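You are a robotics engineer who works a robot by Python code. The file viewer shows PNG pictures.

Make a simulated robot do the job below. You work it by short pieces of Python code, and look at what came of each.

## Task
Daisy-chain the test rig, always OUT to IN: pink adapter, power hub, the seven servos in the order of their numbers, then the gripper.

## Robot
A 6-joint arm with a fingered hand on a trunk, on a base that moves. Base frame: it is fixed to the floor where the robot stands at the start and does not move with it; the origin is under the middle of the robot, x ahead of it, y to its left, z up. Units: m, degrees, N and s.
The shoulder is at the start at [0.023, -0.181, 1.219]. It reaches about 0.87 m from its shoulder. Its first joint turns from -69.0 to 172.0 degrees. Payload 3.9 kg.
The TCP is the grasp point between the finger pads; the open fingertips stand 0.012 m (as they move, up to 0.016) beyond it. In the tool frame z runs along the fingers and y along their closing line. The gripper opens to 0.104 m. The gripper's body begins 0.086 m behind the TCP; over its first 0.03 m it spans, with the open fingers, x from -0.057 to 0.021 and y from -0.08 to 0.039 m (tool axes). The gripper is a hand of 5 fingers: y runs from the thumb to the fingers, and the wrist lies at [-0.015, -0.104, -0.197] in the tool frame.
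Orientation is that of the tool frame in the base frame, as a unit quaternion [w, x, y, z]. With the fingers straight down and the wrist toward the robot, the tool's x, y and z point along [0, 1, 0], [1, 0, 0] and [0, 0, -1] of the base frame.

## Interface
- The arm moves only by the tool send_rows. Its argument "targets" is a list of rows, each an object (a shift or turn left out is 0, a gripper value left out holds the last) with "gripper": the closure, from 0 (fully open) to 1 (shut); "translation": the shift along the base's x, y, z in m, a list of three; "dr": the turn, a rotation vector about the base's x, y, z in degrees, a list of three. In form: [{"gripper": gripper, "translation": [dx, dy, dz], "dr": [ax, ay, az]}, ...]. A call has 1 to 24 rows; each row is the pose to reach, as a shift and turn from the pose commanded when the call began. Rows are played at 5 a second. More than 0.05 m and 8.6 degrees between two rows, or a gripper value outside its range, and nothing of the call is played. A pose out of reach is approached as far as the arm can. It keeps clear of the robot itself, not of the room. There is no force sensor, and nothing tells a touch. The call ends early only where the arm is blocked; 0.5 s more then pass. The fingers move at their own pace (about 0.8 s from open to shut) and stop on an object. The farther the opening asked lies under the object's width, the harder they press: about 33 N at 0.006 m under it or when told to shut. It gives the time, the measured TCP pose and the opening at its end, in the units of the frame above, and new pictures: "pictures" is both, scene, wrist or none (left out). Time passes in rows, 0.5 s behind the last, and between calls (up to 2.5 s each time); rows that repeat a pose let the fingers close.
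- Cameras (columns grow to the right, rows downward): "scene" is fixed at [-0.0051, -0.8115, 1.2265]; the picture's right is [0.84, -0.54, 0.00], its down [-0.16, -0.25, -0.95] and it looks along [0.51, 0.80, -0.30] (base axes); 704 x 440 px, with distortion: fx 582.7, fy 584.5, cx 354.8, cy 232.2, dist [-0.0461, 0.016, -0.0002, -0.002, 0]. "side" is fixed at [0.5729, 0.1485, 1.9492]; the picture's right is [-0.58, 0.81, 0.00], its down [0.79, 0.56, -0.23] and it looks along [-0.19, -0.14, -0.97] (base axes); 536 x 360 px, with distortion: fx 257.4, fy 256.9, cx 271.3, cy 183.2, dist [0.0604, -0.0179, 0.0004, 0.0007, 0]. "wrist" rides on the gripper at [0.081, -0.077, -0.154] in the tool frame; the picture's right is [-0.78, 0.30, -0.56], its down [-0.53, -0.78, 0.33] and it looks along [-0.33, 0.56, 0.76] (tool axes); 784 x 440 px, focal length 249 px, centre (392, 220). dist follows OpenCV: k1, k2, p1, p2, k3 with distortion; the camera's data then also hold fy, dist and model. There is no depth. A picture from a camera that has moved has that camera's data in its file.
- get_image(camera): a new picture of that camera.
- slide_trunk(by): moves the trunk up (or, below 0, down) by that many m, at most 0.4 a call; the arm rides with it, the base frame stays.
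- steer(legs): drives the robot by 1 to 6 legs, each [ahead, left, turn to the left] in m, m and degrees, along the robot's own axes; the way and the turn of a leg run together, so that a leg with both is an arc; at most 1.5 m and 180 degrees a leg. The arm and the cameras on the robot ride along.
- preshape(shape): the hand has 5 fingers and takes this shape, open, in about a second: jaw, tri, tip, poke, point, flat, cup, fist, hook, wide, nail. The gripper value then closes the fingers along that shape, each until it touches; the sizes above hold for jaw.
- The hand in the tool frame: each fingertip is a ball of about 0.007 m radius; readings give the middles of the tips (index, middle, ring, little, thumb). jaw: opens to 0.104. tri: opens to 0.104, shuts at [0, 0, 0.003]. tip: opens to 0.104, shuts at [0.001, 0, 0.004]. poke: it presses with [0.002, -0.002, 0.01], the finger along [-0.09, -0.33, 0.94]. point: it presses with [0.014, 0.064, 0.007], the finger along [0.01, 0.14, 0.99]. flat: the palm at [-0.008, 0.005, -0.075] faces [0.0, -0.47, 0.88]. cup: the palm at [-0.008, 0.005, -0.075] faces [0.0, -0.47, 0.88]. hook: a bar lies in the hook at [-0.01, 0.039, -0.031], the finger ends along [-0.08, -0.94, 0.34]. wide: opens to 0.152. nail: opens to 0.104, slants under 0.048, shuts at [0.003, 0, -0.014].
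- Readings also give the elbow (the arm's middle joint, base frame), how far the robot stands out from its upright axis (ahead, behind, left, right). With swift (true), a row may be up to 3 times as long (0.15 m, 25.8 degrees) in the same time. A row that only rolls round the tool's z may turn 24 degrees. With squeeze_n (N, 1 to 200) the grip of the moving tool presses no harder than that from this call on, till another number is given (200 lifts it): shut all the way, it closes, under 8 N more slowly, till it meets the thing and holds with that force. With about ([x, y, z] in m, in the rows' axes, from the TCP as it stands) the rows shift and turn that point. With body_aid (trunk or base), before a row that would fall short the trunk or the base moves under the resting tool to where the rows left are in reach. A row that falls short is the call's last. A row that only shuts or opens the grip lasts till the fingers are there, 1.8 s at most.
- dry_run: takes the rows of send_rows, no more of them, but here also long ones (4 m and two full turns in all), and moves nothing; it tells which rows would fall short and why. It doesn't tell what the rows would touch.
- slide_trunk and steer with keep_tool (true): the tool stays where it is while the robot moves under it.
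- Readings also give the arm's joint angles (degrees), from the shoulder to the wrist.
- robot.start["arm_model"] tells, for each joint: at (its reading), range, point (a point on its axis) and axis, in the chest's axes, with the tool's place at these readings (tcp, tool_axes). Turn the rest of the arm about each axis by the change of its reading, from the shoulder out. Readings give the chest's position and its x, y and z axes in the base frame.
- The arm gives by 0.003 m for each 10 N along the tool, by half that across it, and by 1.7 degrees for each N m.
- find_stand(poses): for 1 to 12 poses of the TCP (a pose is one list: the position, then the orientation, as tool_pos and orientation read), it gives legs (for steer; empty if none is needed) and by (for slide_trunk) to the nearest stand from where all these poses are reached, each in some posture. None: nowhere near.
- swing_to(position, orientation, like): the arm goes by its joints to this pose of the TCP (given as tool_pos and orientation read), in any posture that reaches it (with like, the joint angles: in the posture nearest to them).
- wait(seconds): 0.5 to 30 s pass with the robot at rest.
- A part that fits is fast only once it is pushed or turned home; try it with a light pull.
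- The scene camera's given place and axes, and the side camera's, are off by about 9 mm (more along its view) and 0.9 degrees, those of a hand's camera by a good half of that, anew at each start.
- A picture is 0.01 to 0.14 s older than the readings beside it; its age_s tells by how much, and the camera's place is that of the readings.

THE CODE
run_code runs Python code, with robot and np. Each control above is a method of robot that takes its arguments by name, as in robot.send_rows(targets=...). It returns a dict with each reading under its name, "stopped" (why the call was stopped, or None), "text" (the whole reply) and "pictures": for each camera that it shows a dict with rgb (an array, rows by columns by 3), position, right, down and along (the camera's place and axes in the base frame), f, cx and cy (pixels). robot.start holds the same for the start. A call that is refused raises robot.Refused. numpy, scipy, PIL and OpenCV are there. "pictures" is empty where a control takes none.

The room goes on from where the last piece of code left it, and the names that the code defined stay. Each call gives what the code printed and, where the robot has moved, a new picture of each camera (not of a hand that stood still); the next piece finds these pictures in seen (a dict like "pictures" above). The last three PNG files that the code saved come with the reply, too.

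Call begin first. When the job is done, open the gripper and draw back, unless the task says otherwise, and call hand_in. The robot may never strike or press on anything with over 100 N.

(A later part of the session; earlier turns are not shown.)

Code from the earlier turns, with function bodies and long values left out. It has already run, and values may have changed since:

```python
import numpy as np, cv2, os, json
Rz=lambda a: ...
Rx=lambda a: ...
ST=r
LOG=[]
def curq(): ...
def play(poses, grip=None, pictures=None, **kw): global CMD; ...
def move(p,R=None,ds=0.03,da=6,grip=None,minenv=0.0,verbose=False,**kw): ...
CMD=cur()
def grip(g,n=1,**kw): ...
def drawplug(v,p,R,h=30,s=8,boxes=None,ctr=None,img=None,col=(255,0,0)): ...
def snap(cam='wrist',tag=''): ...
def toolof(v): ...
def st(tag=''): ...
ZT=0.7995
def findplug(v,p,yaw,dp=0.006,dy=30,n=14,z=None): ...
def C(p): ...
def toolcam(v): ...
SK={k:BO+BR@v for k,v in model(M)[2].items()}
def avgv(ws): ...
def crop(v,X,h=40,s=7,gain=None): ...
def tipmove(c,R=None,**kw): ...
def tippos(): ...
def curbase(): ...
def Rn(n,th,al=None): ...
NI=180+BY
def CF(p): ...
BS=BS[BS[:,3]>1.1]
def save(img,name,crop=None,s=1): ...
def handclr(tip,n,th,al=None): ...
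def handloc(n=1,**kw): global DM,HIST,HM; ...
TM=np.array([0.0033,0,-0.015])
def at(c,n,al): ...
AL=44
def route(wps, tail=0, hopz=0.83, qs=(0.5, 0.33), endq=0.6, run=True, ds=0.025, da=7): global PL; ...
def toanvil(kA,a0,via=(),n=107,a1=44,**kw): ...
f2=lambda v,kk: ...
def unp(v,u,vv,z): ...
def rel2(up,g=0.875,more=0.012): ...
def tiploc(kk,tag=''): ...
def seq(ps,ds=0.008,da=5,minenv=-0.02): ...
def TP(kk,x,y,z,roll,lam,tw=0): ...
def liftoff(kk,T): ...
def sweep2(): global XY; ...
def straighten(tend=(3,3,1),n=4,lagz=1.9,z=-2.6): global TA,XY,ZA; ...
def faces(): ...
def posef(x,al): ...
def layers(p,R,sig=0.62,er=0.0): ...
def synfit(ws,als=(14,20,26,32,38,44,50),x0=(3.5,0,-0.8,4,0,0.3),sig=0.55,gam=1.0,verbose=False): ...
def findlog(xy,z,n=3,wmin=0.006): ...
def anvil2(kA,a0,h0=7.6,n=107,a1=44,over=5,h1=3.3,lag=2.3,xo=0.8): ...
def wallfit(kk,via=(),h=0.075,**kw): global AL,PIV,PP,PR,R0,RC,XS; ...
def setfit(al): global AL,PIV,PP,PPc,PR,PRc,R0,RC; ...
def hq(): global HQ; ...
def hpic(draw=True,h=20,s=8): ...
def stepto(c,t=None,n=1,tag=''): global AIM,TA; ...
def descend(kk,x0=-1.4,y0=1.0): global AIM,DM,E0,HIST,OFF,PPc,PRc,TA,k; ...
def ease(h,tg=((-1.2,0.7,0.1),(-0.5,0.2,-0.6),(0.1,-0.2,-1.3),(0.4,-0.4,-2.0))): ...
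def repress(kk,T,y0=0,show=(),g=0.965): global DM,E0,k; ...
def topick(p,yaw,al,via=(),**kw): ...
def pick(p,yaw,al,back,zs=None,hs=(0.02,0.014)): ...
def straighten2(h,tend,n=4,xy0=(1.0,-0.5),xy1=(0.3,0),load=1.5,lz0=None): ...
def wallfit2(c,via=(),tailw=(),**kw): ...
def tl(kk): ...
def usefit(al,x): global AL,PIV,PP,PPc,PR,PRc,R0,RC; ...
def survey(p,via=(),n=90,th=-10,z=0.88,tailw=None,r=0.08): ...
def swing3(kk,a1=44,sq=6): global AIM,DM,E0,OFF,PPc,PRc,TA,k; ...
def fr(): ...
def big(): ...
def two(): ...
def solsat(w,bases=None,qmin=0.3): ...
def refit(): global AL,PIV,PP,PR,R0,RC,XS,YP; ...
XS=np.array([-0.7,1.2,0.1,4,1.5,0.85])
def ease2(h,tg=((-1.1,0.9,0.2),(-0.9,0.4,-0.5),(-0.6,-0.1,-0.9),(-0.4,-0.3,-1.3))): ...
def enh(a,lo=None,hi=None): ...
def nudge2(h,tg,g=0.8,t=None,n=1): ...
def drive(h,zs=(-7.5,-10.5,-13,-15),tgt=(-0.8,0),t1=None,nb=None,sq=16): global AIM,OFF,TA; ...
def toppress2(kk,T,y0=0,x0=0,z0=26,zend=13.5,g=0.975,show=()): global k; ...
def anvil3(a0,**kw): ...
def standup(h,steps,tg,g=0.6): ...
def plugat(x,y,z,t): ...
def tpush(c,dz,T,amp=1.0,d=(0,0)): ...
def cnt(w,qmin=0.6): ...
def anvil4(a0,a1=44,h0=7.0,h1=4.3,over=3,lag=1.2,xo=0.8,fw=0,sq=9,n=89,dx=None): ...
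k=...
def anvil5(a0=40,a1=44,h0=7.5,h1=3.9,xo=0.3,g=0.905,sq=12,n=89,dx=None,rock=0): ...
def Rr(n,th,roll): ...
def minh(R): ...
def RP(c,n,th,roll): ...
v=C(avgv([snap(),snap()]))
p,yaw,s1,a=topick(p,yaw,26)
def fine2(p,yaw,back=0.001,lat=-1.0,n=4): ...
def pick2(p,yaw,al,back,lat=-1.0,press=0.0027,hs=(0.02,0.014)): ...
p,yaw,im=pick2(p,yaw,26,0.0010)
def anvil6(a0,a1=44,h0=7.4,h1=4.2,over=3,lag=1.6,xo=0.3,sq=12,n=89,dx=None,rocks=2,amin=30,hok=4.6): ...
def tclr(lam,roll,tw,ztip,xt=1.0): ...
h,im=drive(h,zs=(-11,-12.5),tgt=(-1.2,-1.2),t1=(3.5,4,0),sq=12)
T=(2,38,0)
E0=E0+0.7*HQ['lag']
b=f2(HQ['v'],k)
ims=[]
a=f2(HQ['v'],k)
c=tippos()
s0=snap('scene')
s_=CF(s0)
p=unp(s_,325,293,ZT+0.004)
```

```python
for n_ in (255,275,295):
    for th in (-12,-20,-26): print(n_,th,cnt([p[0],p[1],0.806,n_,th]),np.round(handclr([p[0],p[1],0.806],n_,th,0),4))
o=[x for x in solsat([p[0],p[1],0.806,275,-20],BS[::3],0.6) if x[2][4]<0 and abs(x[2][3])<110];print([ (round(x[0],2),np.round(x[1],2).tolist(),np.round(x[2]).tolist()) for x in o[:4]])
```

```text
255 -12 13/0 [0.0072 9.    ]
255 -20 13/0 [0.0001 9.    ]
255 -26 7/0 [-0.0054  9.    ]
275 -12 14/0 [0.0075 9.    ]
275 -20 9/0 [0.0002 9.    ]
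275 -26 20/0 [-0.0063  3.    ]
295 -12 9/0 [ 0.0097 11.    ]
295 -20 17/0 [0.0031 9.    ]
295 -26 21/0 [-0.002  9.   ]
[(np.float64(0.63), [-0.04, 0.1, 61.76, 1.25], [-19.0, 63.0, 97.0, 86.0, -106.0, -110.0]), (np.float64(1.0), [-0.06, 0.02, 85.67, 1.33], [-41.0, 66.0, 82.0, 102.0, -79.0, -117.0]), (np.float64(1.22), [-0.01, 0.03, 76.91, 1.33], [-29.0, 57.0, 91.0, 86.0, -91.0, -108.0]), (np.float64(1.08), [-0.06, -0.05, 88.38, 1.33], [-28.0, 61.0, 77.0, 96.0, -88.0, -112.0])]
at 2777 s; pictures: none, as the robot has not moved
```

```python
v,im=survey(p,via=[[0.30,0.20,0.99,NI,20],[0.34,0.05,0.99,200,0],[0.42,0.0,0.94,245,-10]],n=275,th=-12,z=0.87,tailw=[[p[0],p[1],0.807,275,-14]],r=0.06)
p,yaw,s1=findplug(v,p,275,0.005,25,24);print(p,yaw,s1,curbase())
save(im,'a.png');save(drawplug(v,p,Rz(yaw),h=30,s=7),'b.png')
```

```text
no plan
cover [579 747 921 960 988 998 942 909 821 720 530 297 184 145 108 128 131 160 191]
hop 1 384 310 reach 11 of 18
hop 2 700 47 reach 12 of 18
hop 3 700 51 reach 12 of 18
hop 4 700 51 reach 12 of 18
no plan
planned in 65 s
Traceback (most recent call last):
  File "code500", line 1, in <module>
    v,im=survey(p,via=[[0.30,0.20,0.99,NI,20],[0.34,0.05,0.99,200,0],[0.42,0.0,0.94,245,-10]],n=275,th=-12,z=0.87,tailw=[[p[0],p[1],0.807,275,-14]],r=0.06)
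         ~~~~~~^^^^^^^^^^^^^^^^^^^^^^^^^^^^^^^^^^^^^^^^^^^^^^^^^^^^^^^^^^^^^^^^^^^^^^^^^^^^^^^^^^^^^^^^^^^^^^^^^^^^^^^^^^^^^^^^^^^^^^^^^^^^^^^^^^^^^^^^^^^^
  File "code283", line 4, in survey
    route(list(via)+[[*c,z,n,th]]+tailw,tail=len(tailw),hopz=0.88)
    ~~~~~^^^^^^^^^^^^^^^^^^^^^^^^^^^^^^^^^^^^^^^^^^^^^^^^^^^^^^^^^
RuntimeError: no plan
at 2778 s; pictures: scene, wrist, side
```

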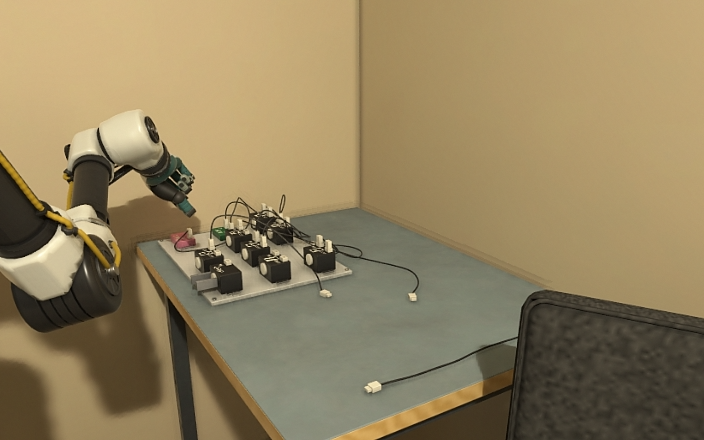

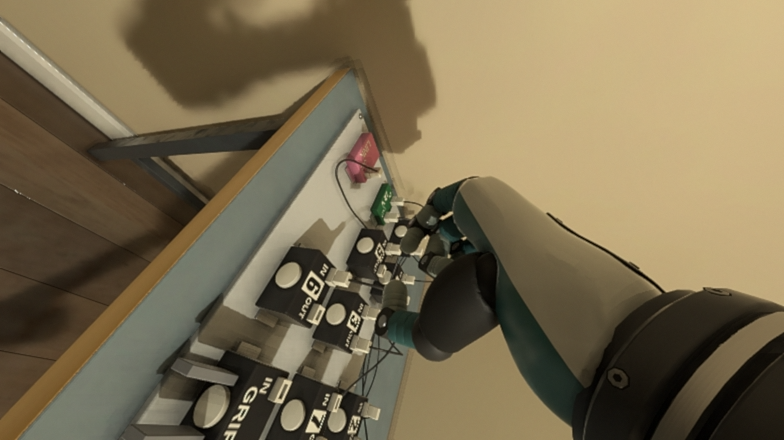

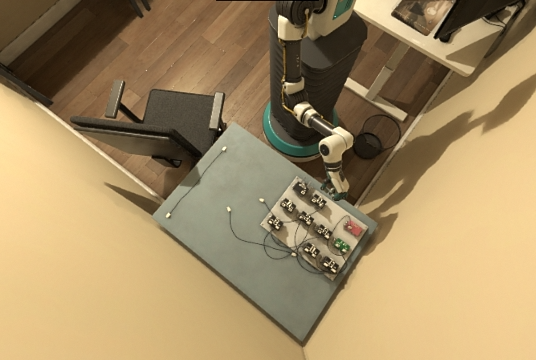

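```python
v,im=survey(p,via=[[0.30,0.20,0.99,NI,20],[0.34,0.05,0.99,190,0],[0.42,0.0,0.93,200,-10]],n=210,th=-12,z=0.87,tailw=[[p[0],p[1],0.807,215,-14]],r=0.06)
p,yaw,s1=findplug(v,p,275,0.005,25,24);print(p,yaw,s1,curbase(),np.round(curq()))
save(im,'a.png');save(drawplug(v,p,Rz(yaw),h=30,s=7),'b.png')
```

```text
base [-0.26 -0.19 72.7   1.25] poses 0 3 u 1.3 [ 23.  16.  94.  -4. -68. -28.] [ 21.  44. 104.  40. -80. -14.]
base [-0.18 -0.23 67.28  1.25] poses 3 12 u 1.11 [ 32.  12. 102.  15. -93. -25.] [ 31.  48.  67.  79. -93. -55.]
base [-0.09 -0.17 60.87  1.25] poses 12 16 u 1.15 [ 10.  54.  98.  88. -83. -40.] [ 24.  37.  69.  73. -97. -68.]
planned in 11 s
hop to [-0.187 -0.233 67.4    1.249] want [-0.181 -0.234 67.284  1.25 ] u 0.94 tool moved [-1.4  1.9  0. ] q [ 33.  12. 102.  14. -94. -26.]
hop to [-0.091 -0.173 60.9    1.249] want [-0.093 -0.17  60.874  1.249] u 0.94 tool moved [ 0.7 -2.7  0.4] q [  9.  56. 101.  89. -81. -38.]
[0.4524 0.0079 0.8033] 284.6814041416239 43.14639545056663 [-0.0911 -0.1727 60.9     1.2493] [ 23.  43.  80.  79. -95. -55.]
at 2791 s; pictures: scene, wrist, side, a.png, b.png
```

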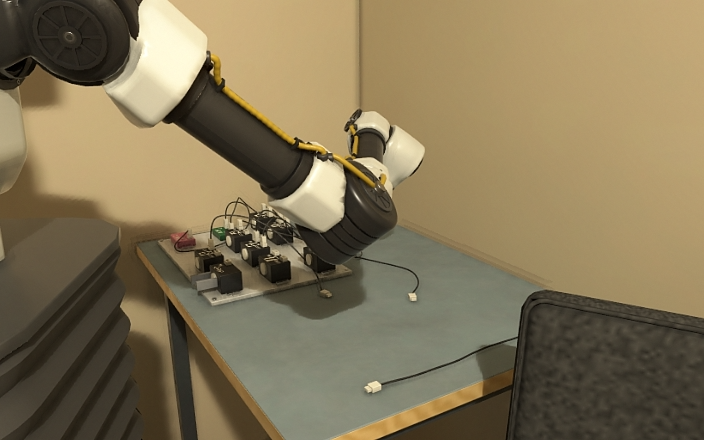

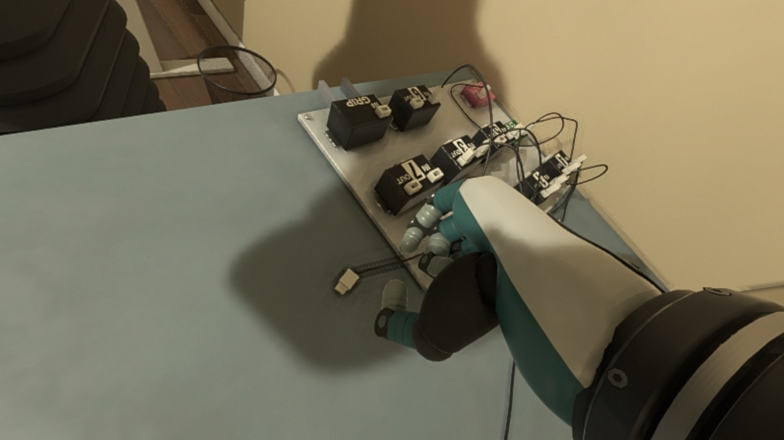

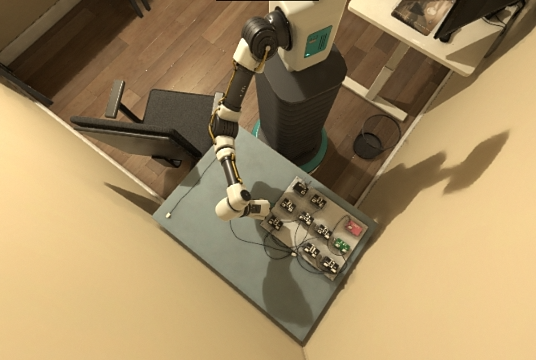

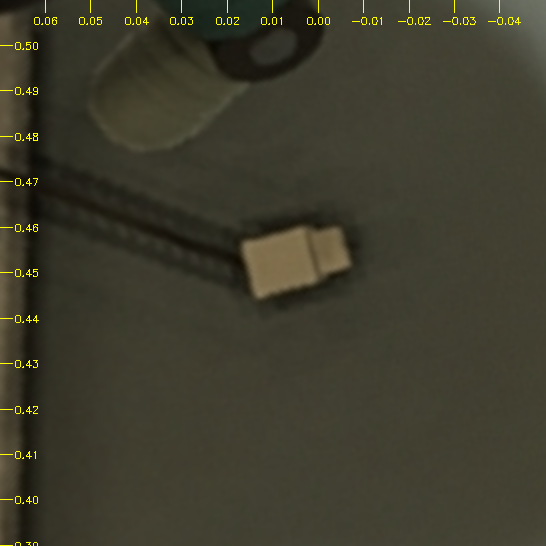

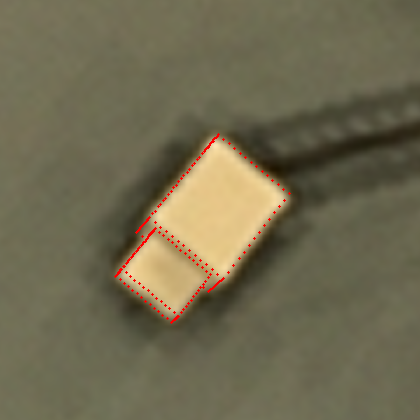

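```python
try:
    route([[0.45,0.0,0.865,245,-14],[p[0],p[1],0.86,285,-14],[p[0],p[1],0.838,285,-14],[p[0],p[1],0.807,285,-14]],tail=1,hopz=0.84,run=False)
except Exception as e: print(e)
print(robot.start['arm_model'] if False else [j['range'] for j in robot.start['arm_model']['joints']] if 'joints' in robot.start['arm_model'] else robot.start['arm_model'].keys())
```

```text
base [-0.09 -0.17 60.9   1.25] poses 0 1 u 0.88 [ 23.  43.  79.  79. -96. -56.] [  26.   41.   76.   77. -103.  -64.]
base [-0.13 -0.01 74.81  1.33] poses 1 6 u 0.74 [-25.  73.  63. 127. -73. -97.] [  -7.   61.   66.   90. -103. -118.]
base [-0.04 -0.09 84.82  1.33] poses 6 10 u 0.69 [ -37.   77.   89.  117.  -72. -105.] [ -16.   53.   81.   82.  -98. -116.]
planned in 5 s
dict_keys(['at', 'range', 'point', 'axis', 'slides', 'tcp', 'tool_axes'])
at 2791 s; pictures: none, as the robot has not moved
```

```python
R_=Rn(225,-10,0);off=Rz(135)[:,0]*0.0205;rear=np.array([0.4506,0.0147,0]);e=toolof(LOG[-1])[0]-CMD[0]
th_=lambda a,z:rear+Rz(a)[:,0]*0.0245+[0,0,ZT+z]+off-e
route([[*th_(-40,0.03),225,-10],[*th_(-40,0.008),225,-10],[*th_(-105,0.008),225,-10]],tail=2,hopz=0.85)
w=snap();e=toolof(w)[0]-CMD[0];print(e)
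tipmove(th_(-38,0.0085),R_,ds=0.006,minenv=-0.015);ims=[crop(toolcam(avgv([snap(),snap()])),TM,45,4)[0]]
for a in (-55,-70):tipmove(th_(a,0.0085),R_,ds=0.003,minenv=-0.015)
ims.append(crop(toolcam(avgv([snap(),snap()])),TM,45,4)[0])
for a in (-85,-100):tipmove(th_(a,0.0085),R_,ds=0.003,minenv=-0.015)
ims.append(crop(toolcam(avgv([snap(),snap()])),TM,45,4)[0]);save(np.hstack([enh(i) for i in ims]),'a.png')
```

```text
same stand, u 0.93
planned in 0 s
[-0.002  -0.0005  0.0001]
at 2798 s; pictures: scene, wrist, side, a.png
```

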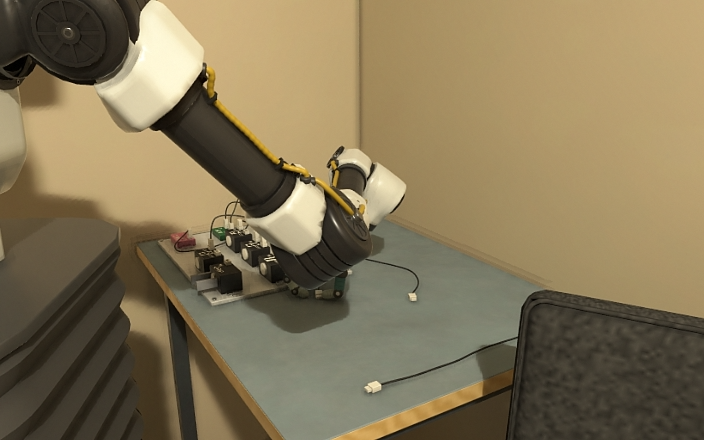

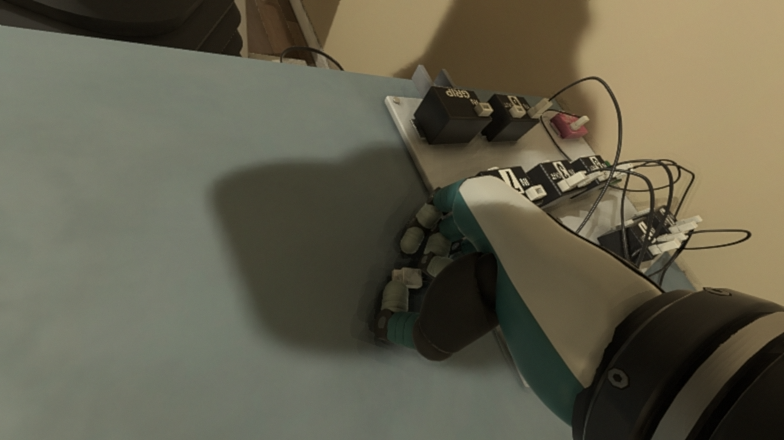

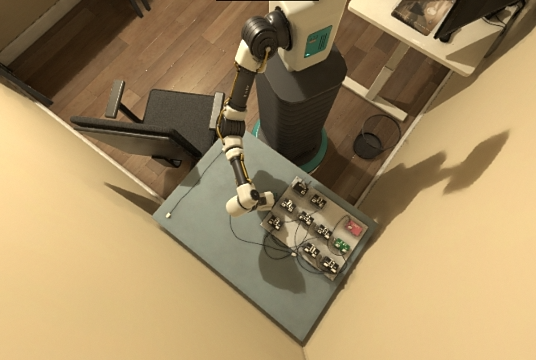

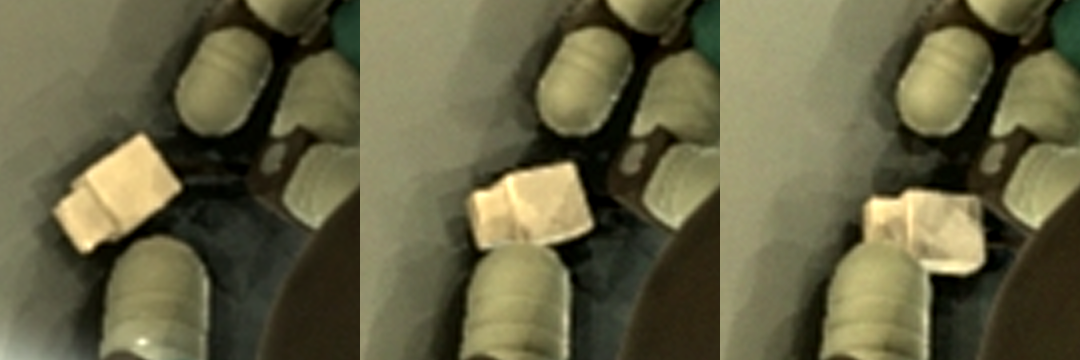

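```python
c=tippos();tipmove(c+Rz(315)[:,0]*0.004+[0,0,0.003],ds=0.004,minenv=-0.015);tipmove(c+Rz(315)[:,0]*0.008+Rz(45)[:,0]*0.006+[0,0,0.018],ds=0.006,minenv=-0.015)
w=avgv([snap(),snap()]);p,yaw,s1=findplug(C(w),np.r_[c[:2]+Rz(315)[:2,0]*0.009+Rz(45)[:2,0]*0.008,ZT+0.004],240,0.004,15,24);print(p,yaw,s1);save(drawplug(C(w),p,Rz(yaw),h=30,s=7),'b.png')
for th in (-12,-16,-20): print(th,cnt([p[0],p[1],0.806,yaw,th]),np.round(handclr([p[0],p[1],0.806],yaw,th,0),4))
```

```text
[0.4421 0.0104 0.8033] 246.29733160370293 67.07317647282939
-12 17/0 [0.0071 9.    ]
-16 13/0 [0.0037 9.    ]
-20 13/0 [0.0001 9.    ]
at 2799 s; pictures: scene, wrist, side, b.png
```

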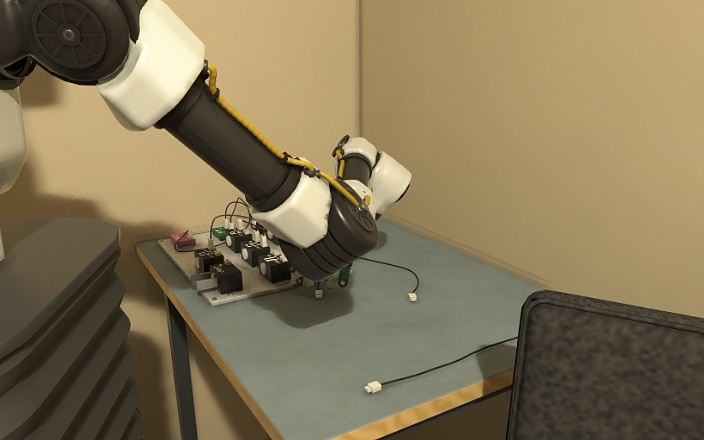

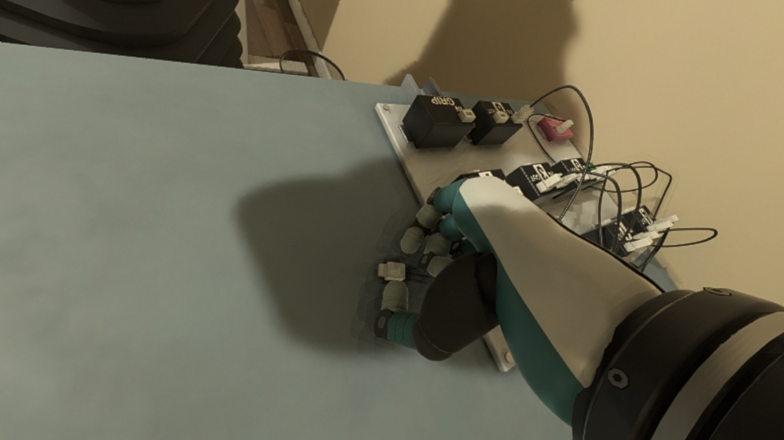

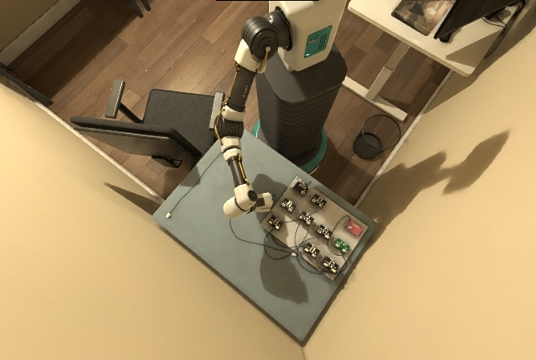

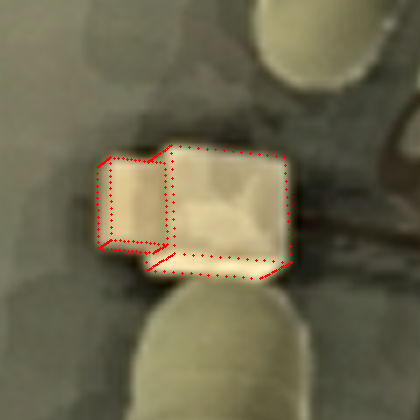

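```python
p,yaw,s1,a=topick(p,yaw,12)
p,yaw,im=pick2(p,yaw,12,0.0019,press=0.0023);save(im,'a.png')
```

```text
no plan
cover [677 558 473 363 441 384 341]
no plan
planned in 8 s
Traceback (most recent call last):
  File "code505", line 1, in <module>
    p,yaw,s1,a=topick(p,yaw,12)
               ~~~~~~^^^^^^^^^^
  File "code266", line 2, in topick
    route(list(via)+[[p[0],p[1],0.838,yaw,-al],[p[0],p[1],0.807,yaw,-al],[p[0],p[1],0.85,yaw,-al]],tail=2,**{'hopz':0.83,**kw})
    ~~~~~^^^^^^^^^^^^^^^^^^^^^^^^^^^^^^^^^^^^^^^^^^^^^^^^^^^^^^^^^^^^^^^^^^^^^^^^^^^^^^^^^^^^^^^^^^^^^^^^^^^^^^^^^^^^^^^^^^^^^^
RuntimeError: no plan
at 2799 s; pictures: none, as the robot has not moved
```

```python
p,yaw,s1,a=topick(p,yaw,12,via=[[p[0],p[1],0.865,225,-10],[p[0],p[1],0.865,yaw,-12]],hopz=0.835);print(curbase(),np.round(curq()));save(a,'a.png')
```

```text
base [-0.09 -0.17 60.9   1.25] poses 0 2 u 0.88 [  21.   38.   77.   75. -101.  -72.] [  22.   41.   83.   79. -103.  -66.]
base [-0.05 -0.04 66.14  1.33] poses 2 9 u 0.95 [-25.  69.  95. 109. -64. -79.] [ -9.  54.  88.  91. -93. -91.]
planned in 4 s
hop to [-0.044 -0.033 66.3    1.33 ] want [-0.046 -0.036 66.145  1.33 ] u 0.8 tool moved [-0.2  2.   0.7] q [-28.  72.  97. 111. -60. -78.]
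[0.4413 0.0093 0.8033] 245.5 49
[-0.0439 -0.0331 66.3     1.3295] [ -9.  52.  87.  89. -93. -91.]
at 2808 s; pictures: scene, wrist, side, a.png
```

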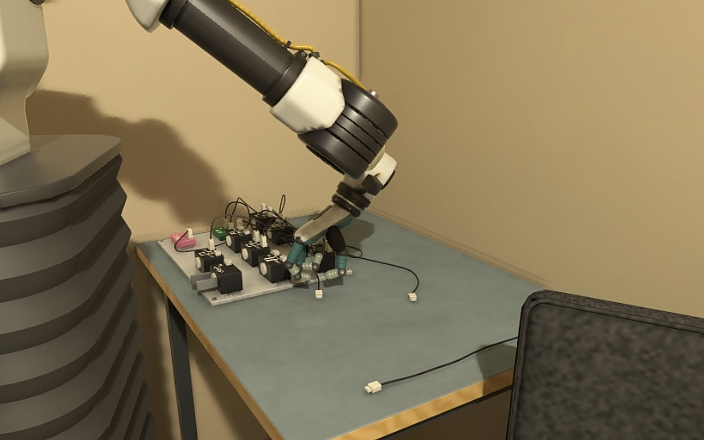

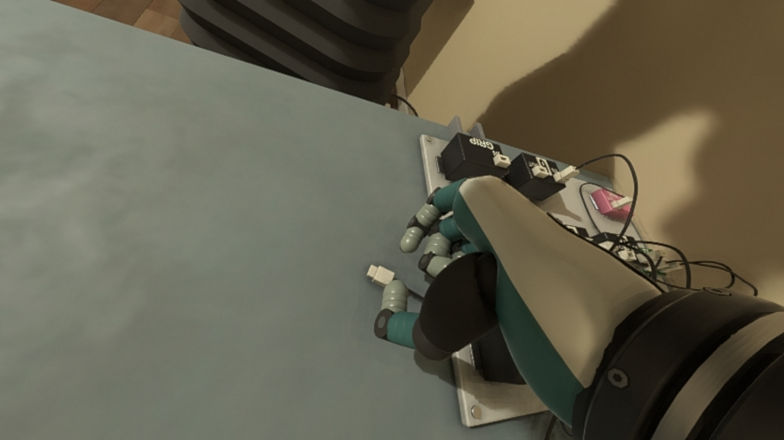

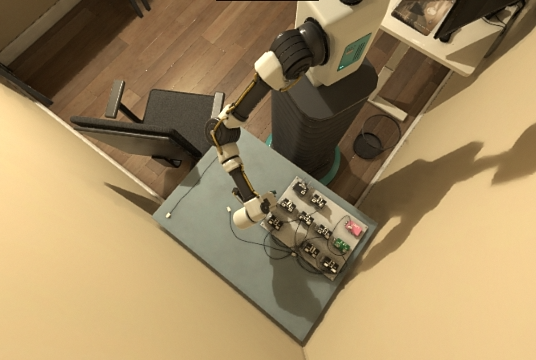

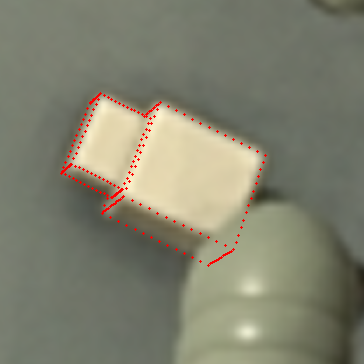

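```python
p,yaw,im=pick2(p,yaw,12,0.0019,press=0.0023);save(im,'a.png')
```

```text
plug [0.4415 0.0113 0.8033] 245.9 spread [0.6  0.65 0.  ] scores [56, 57] bias [-0.3  0.4 -0.3]
down dp [ 1.4  0.6 -1.5] w 0.0238 [0.0016, 0.0185, -0.014] [0.0011, -0.0198, -0.0147]
tip mid rel plug [-2.8 -0.3  5. ] 246.4 61
tip mid rel plug [-2.1 -0.4  5. ] 245.9 61
shut dp [1.4 0.2 1.5] w 0.0079 [0.0033, 0.0106, -0.0144] [0.0029, -0.0117, -0.016]
up dp [0.7 1.  0.3] w 0.0082 [0.0028, 0.0105, -0.0133] [0.0035, -0.0133, -0.0162]
at 2815 s; pictures: scene, wrist, side, a.png
```

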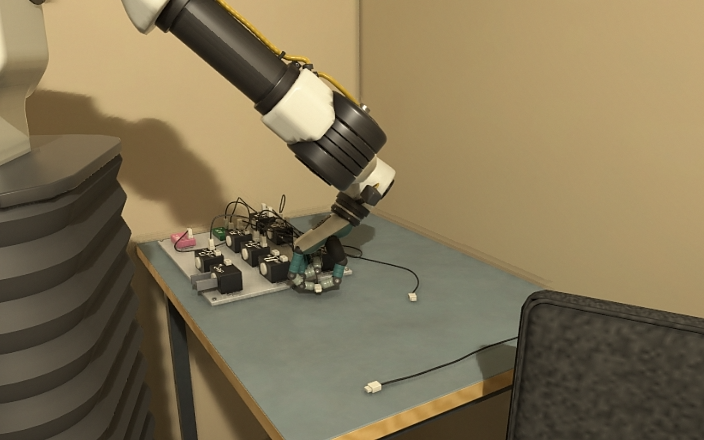

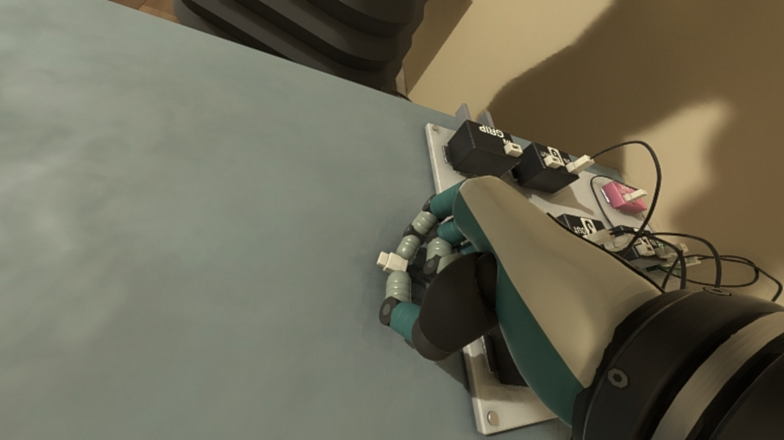

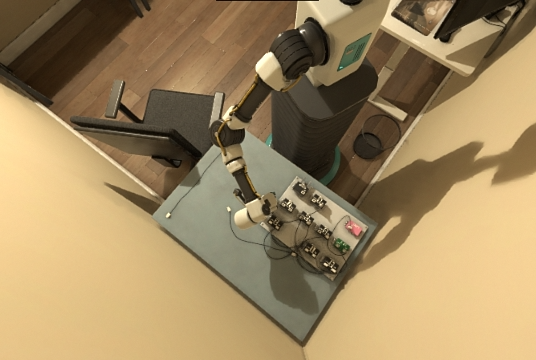

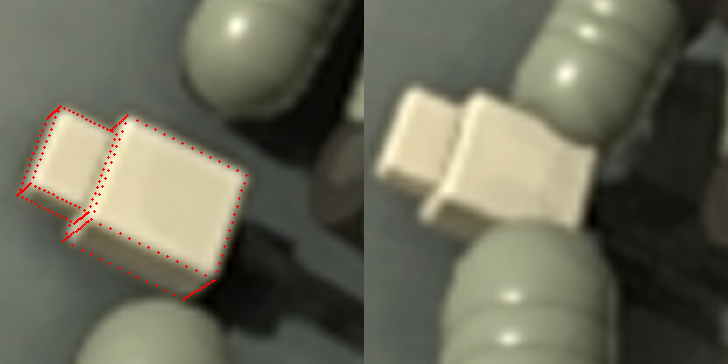

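```python
c=tippos()
toanvil('7O',16,[[c[0],c[1],0.875,240,-12],[0.44,0.01,0.90,190,-12],[0.44,0.03,0.91,130,-14],[0.43,0.07,0.905,89,-16]],n=89,hopz=0.84);st()
tv=toolcam(avgv([snap(),snap()]));save(crop(tv,TM,30,8)[0],'a.png');print(curbase())
```

```text
base [-0.04 -0.03 66.3   1.33] poses 0 3 u 0.92 [ -7.  48.  83.  85. -94. -93.] [-23.  70.  96. 109. -69. -79.]
base [-0.09 -0.2  70.6   1.33] poses 3 26 u 1.06 [ 18.  43.  68.  79. -97. -77.] [-11.  18.  96. -22. -41. 109.]
planned in 10 s
hop to [-0.091 -0.196 70.6    1.329] want [-0.093 -0.195 70.602  1.33 ] u 0.94 tool moved [ 2.   4.1 -0.1] q [ 18.  43.  70.  79. -97. -76.]
 dp [-1.1 -1.2 -0.2] w 0.0074 [0.0034, 0.0106, -0.0138] [0.0033, -0.0132, -0.0149]
[-0.091  -0.1956 70.6     1.3285]
at 2829 s; pictures: scene, wrist, side, a.png
```

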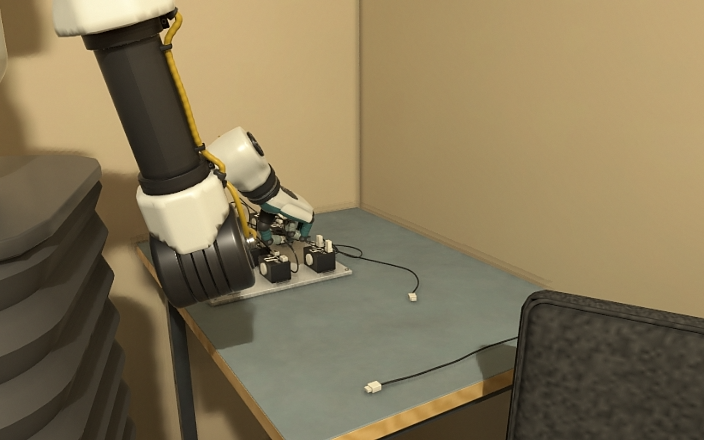

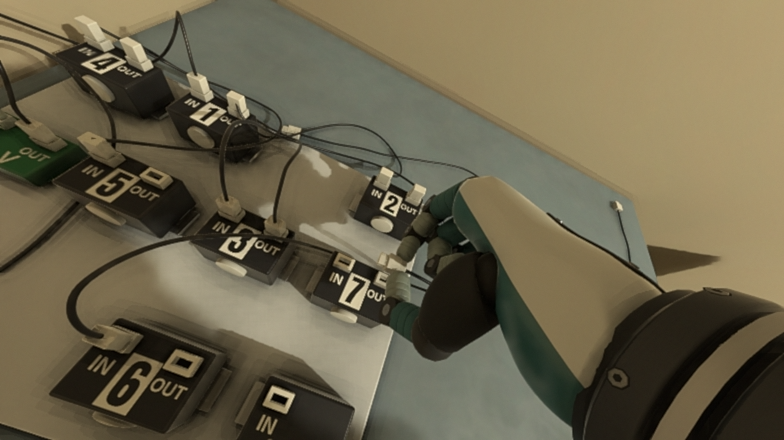

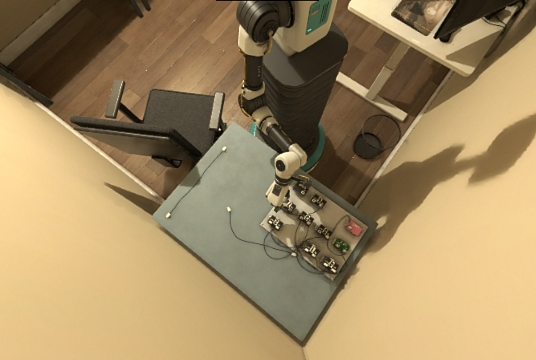

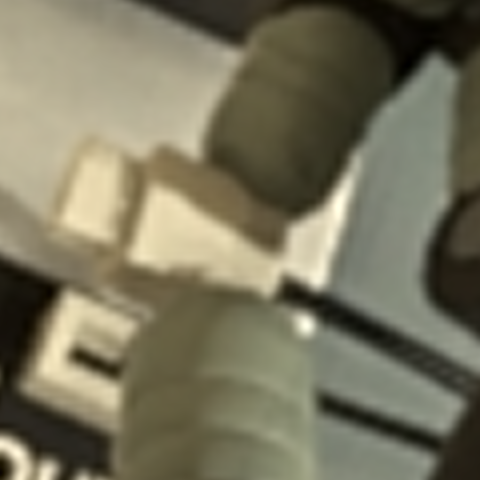

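```python
def anvil7(a0,a1=44,h0=7.4,h1=4.2,over=2,lag=1.6,xo=0.3,fw=0,sq=12,n=89,dx=None,rocks=2,amin=30,hok=4.6):
    T_=np.array(ST['fingertips'])[[0,4]];ym=(T_[0,1]+T_[1,1])/2
    A=SK['7O']+[-ym if dx is None else dx,0,0];nn=Rz(n)[:,0];c=A-nn*xo/1000;e=np.zeros(3);ims=[]
    pos=lambda h,al,f=0:at(c+[0,0,h/1000]-e+nn*f/1000,n,al)
    def rep_(tag):
        tp_,tR_,v2=handloc();h=(tp_+tR_@TM-A)*1000;lz_=(tp_-CMD[0]-e)[2]*1000;print(tag,'tip mid over rim',np.round(h,1),'lag',round(lz_,1),ST['grip_width']);ims.append(crop(v2,tp_+tR_@TM,26,6)[0]);return h,lz_
    move(*pos(h0+14,a0),ds=0.012,minenv=-0.005)
    if ST['grip_width']<0.0045: raise RuntimeError('grip is poor')
    tp_,tR_,v2=handloc();e=tp_-CMD[0];ims=[crop(v2,tp_+tR_@TM,26,6)[0]]
    move(*pos(h0+4,a0),ds=0.006,minenv=-0.01);tp_,tR_,v2=handloc();e=0.5*(e+tp_-CMD[0])
    play([pos(h0+1.5,a0),pos(h0-0.5,a0)]);grip(1.0,3,squeeze_n=1.6)
    hs=h0-0.8*lag;play([pos(hs,a0)]);he=h1-lag;m=int(max(4,(a1+over-a0)/3.5))
    play([pos(hs+(he-hs)*min(1,1.4*s),a0+(a1+over-a0)*s,fw*s) for s in np.linspace(0,1,m+1)[1:]]);h,lz_=rep_('pass')
    for i in range(rocks):
        if h[2]<hok or ST['grip_width']<0.005: break
        he=max(h1-2.6,he-0.7)
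        play([pos(he,a,fw) for a in list(np.linspace(a1+over,amin,5)[1:])+list(np.linspace(amin,a1+over,5)[1:])]);h,lz_=rep_('rock')
    play([pos(max(he,min(h[2],h1)-1.2),a1+over/2,fw),pos(max(he,min(h[2],h1)-0.8),a1,fw)]);grip(1.0,3,squeeze_n=sq);h,lz_=rep_('shut')
    move(CMD[0]+[0,0,0.022],ds=0.005,minenv=-0.03);st('lifted');tv=toolcam(avgv([snap(),snap()]))
    return h,np.hstack(ims[:1]+ims[-2:]+[crop(tv,TM,26,6)[0]])
h,im=anvil7(13,xo=3.0,fw=2.5,h1=4.2,sq=10);save(im,'a.png')
```

```text
loc e [-0.8 -0.5 -0.9] d [ 1.6 -1.8 -0.6 -0.   0.  -0.1] (91, 110, array([0.1 , 0.09, 0.25, 0.07, 0.08, 0.03]))
loc e [ 0.3 -1.2  0. ] d [-0.9 -1.3  0.1 -0.   0.   0.1] (96, 116, array([0.08, 0.08, 0.24, 0.07, 0.08, 0.03]))
loc e [ 0.4 -2.4  1.2] d [ 0.6 -1.  -0.2 -0.   0.1  0. ] (102, 130, array([0.13, 0.18, 0.32, 0.08, 0.1 , 0.05]))
pass tip mid over rim [ 0.8 -2.1  4.2] lag 1.7 0.0078
loc e [ 0.2 -1.8  0.8] d [ 0.3 -0.5  0.9 -0.1  0.1  0.2] (101, 130, array([0.11, 0.17, 0.37, 0.1 , 0.1 , 0.04]))
shut tip mid over rim [ 0.6 -1.5  4.6] lag 1.2 0.0078
lifted dp [-0.5 -2.2  0.6] w 0.0074 [0.0041, 0.0096, -0.0135] [0.0033, -0.0132, -0.0149]
at 2839 s; pictures: scene, wrist, side, a.png
```

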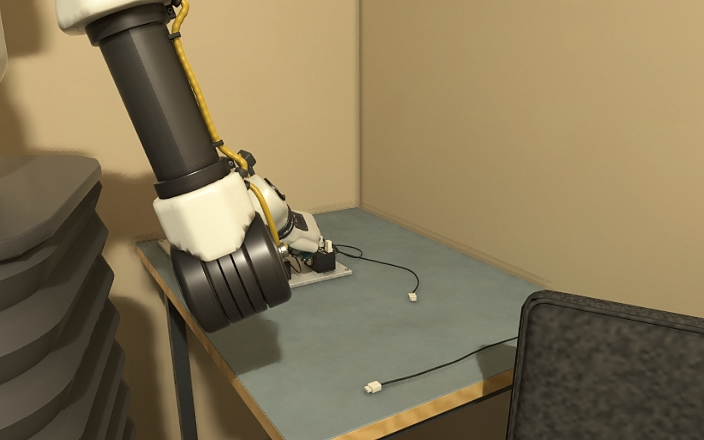

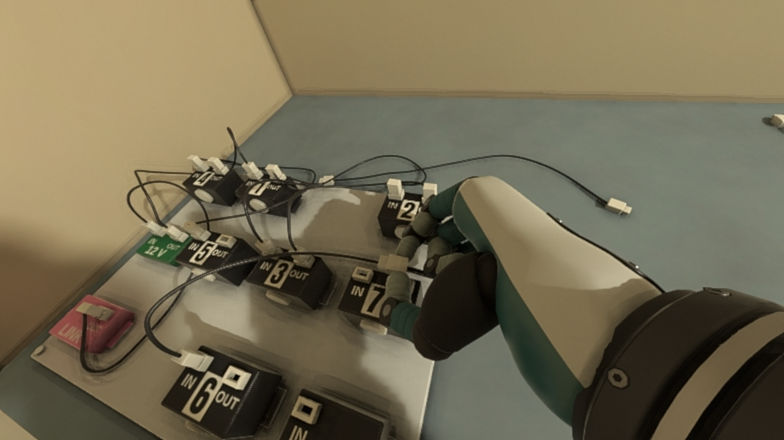

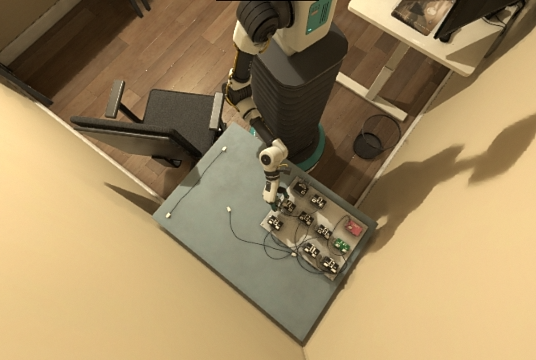

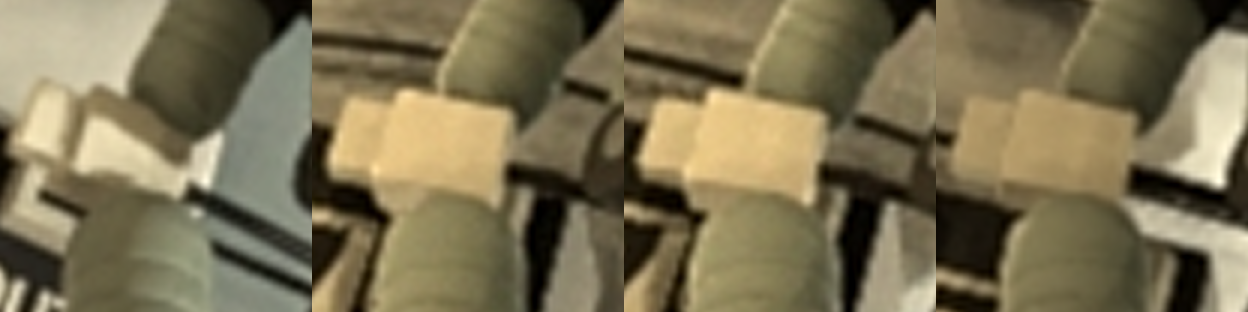

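```python
ZP=-0.5;kk='5O'
route([[0.42,0.10,0.92,95,-35],[0.42,0.13,1.02,125,-10],[0.40,0.25,1.10,160,20],[0.37,0.36,1.06,NI,40],[0.40,0.34,1.0,NI+5,52],[0.42,0.29,0.965,NI+12,55]]+tl(kk),tail=3,hopz=0.86,endq=0.75);st();im=refit();save(im,'a.png');print(AL,np.round(XS,1),curbase())
```

```text
base [-0.09 -0.2  70.6   1.33] poses 0 8 u 1.3 [-11.  18.  95. -22. -40. 109.] [ 25.  17. 104.   2. -95.  19.]
base [-0.25 -0.1  67.73  1.25] poses 8 27 u 1.18 [ 27.  51.  99.  38. -88.  22.] [ 25.  19.  69.  -5. -40. -35.]
planned in 12 s
hop to [-0.242 -0.097 67.3    1.253] want [-0.246 -0.095 67.729  1.25 ] u 0.94 tool moved [ 3.1 -3.6  1.2] q [ 27.  52. 101.  38. -89.  23.]
 dp [-1.3  1.4 -0.8] w 0.0074 [0.0041, 0.0096, -0.0135] [0.0019, -0.0136, -0.0145]
26:308 32:271 38:274 44:289 50:315 56:338 | alpha 34.5 x [ 2.8  0.9 -0.1  4.   3.9  1.1]
YP 2.0
34.49960271759372 [ 2.8  0.9 -0.1  4.   3.9  1.1] [-0.2421 -0.0966 67.3     1.2527]
at 2854 s; pictures: scene, wrist, side, a.png
```

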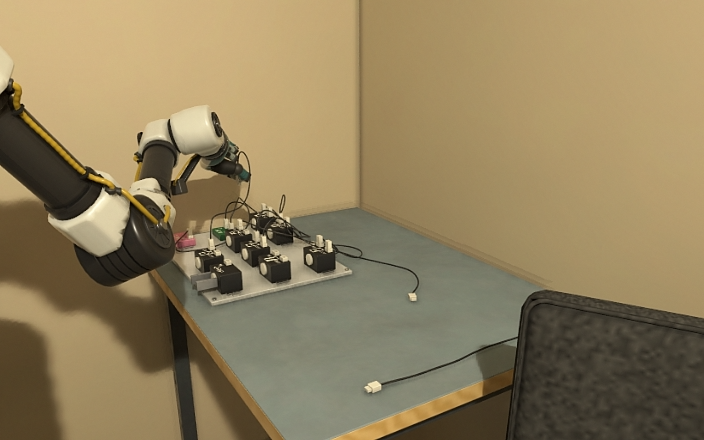

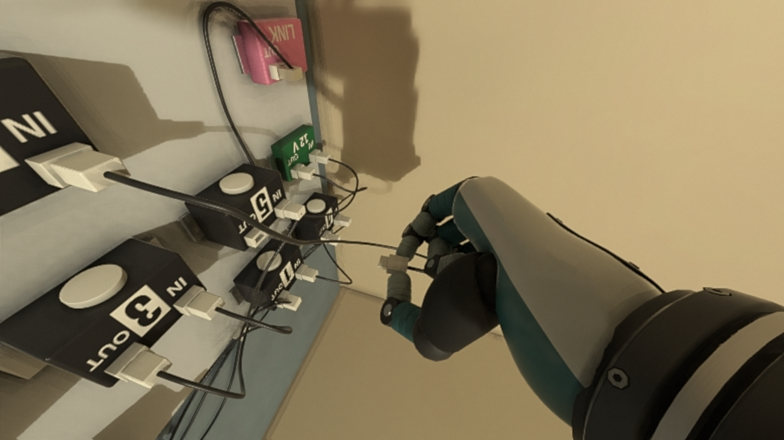

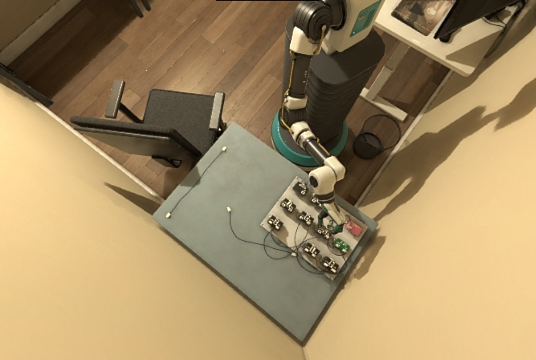

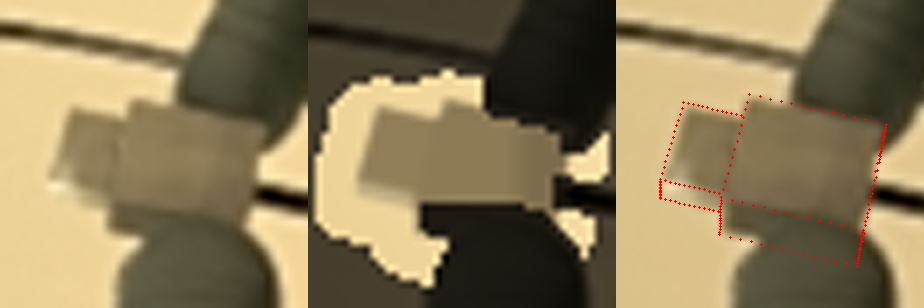

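```python
route([[0.425,0.275,0.93,NI,45],[0.425,0.28,0.90,NI,38]]+tl(kk)[1:],tail=2,hopz=0.86);st()
s0=snap('scene');w=avgv([snap(),snap()]);sd=snap('side')
save(np.hstack([cv2.resize(s0['rgb'][160:290,180:310],(600,600),interpolation=cv2.INTER_CUBIC),cv2.resize(np.clip(w['rgb'],0,255).astype(np.uint8)[160:360,250:450],(600,600),interpolation=cv2.INTER_CUBIC)]),'a.png')
```

```text
same stand, u 1.3
planned in 0 s
 dp [ 0.2  1.7 -1.9] w 0.0074 [0.0041, 0.0096, -0.0135] [0.0019, -0.0136, -0.0145]
at 2856 s; pictures: scene, wrist, side, a.png
```

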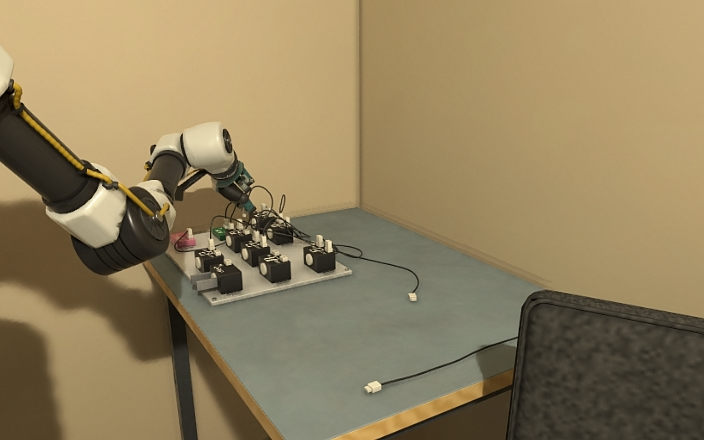

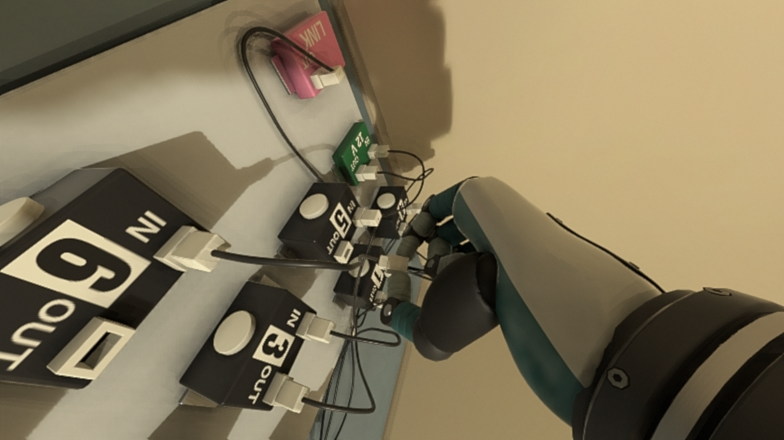

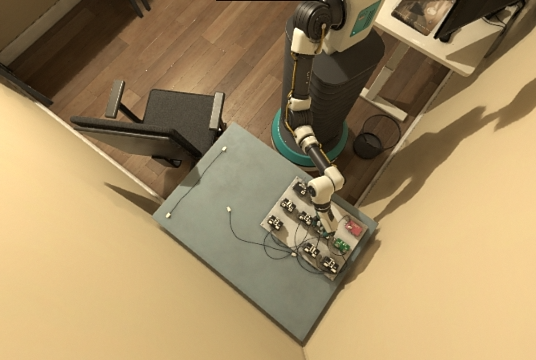

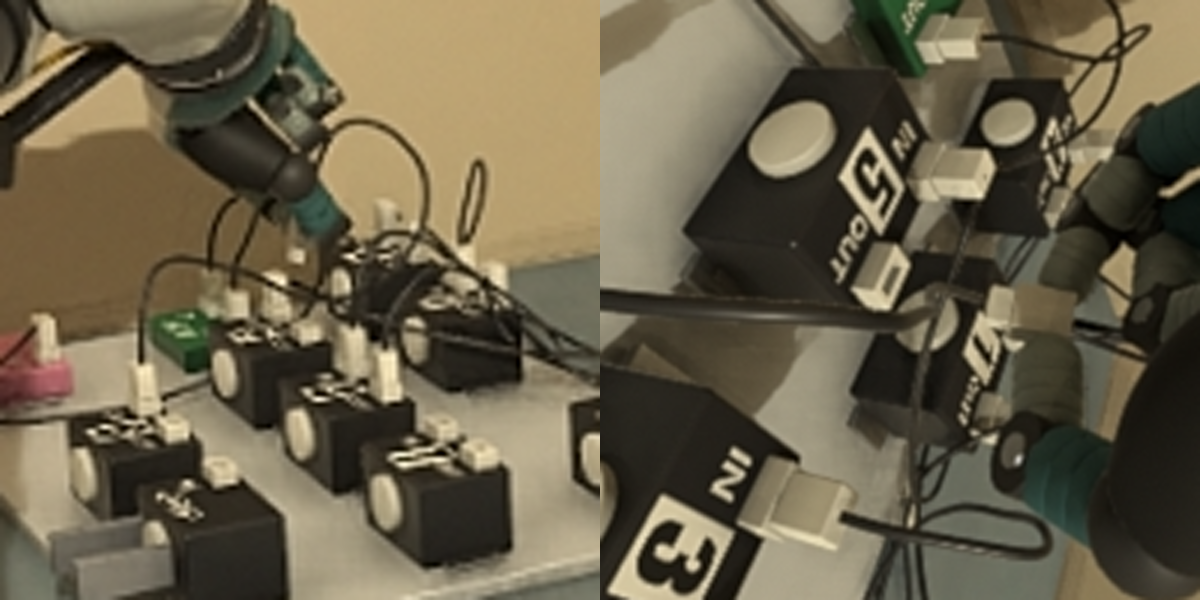

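```python
def view2():
    s0=snap('scene');w=avgv([snap(),snap()])
    return np.hstack([cv2.resize(s0['rgb'][180:270,195:305],(611,500),interpolation=cv2.INTER_CUBIC),cv2.resize(np.clip(w['rgb'],0,255).astype(np.uint8)[200:330,300:450],(577,500),interpolation=cv2.INTER_CUBIC)])
R_=Rx(6)@Rn(NI,38,0)
tipmove([0.427,0.293,0.897],R_,ds=0.008,minenv=-0.01);tipmove([0.427,0.293,0.884],R_,ds=0.005,minenv=-0.01);a=view2()
tipmove([0.427,0.287,0.876],R_,ds=0.004,minenv=-0.01);b=view2();save(np.vstack([a,b]),'a.png')
```

```text
at 2859 s; pictures: scene, wrist, side, a.png
```

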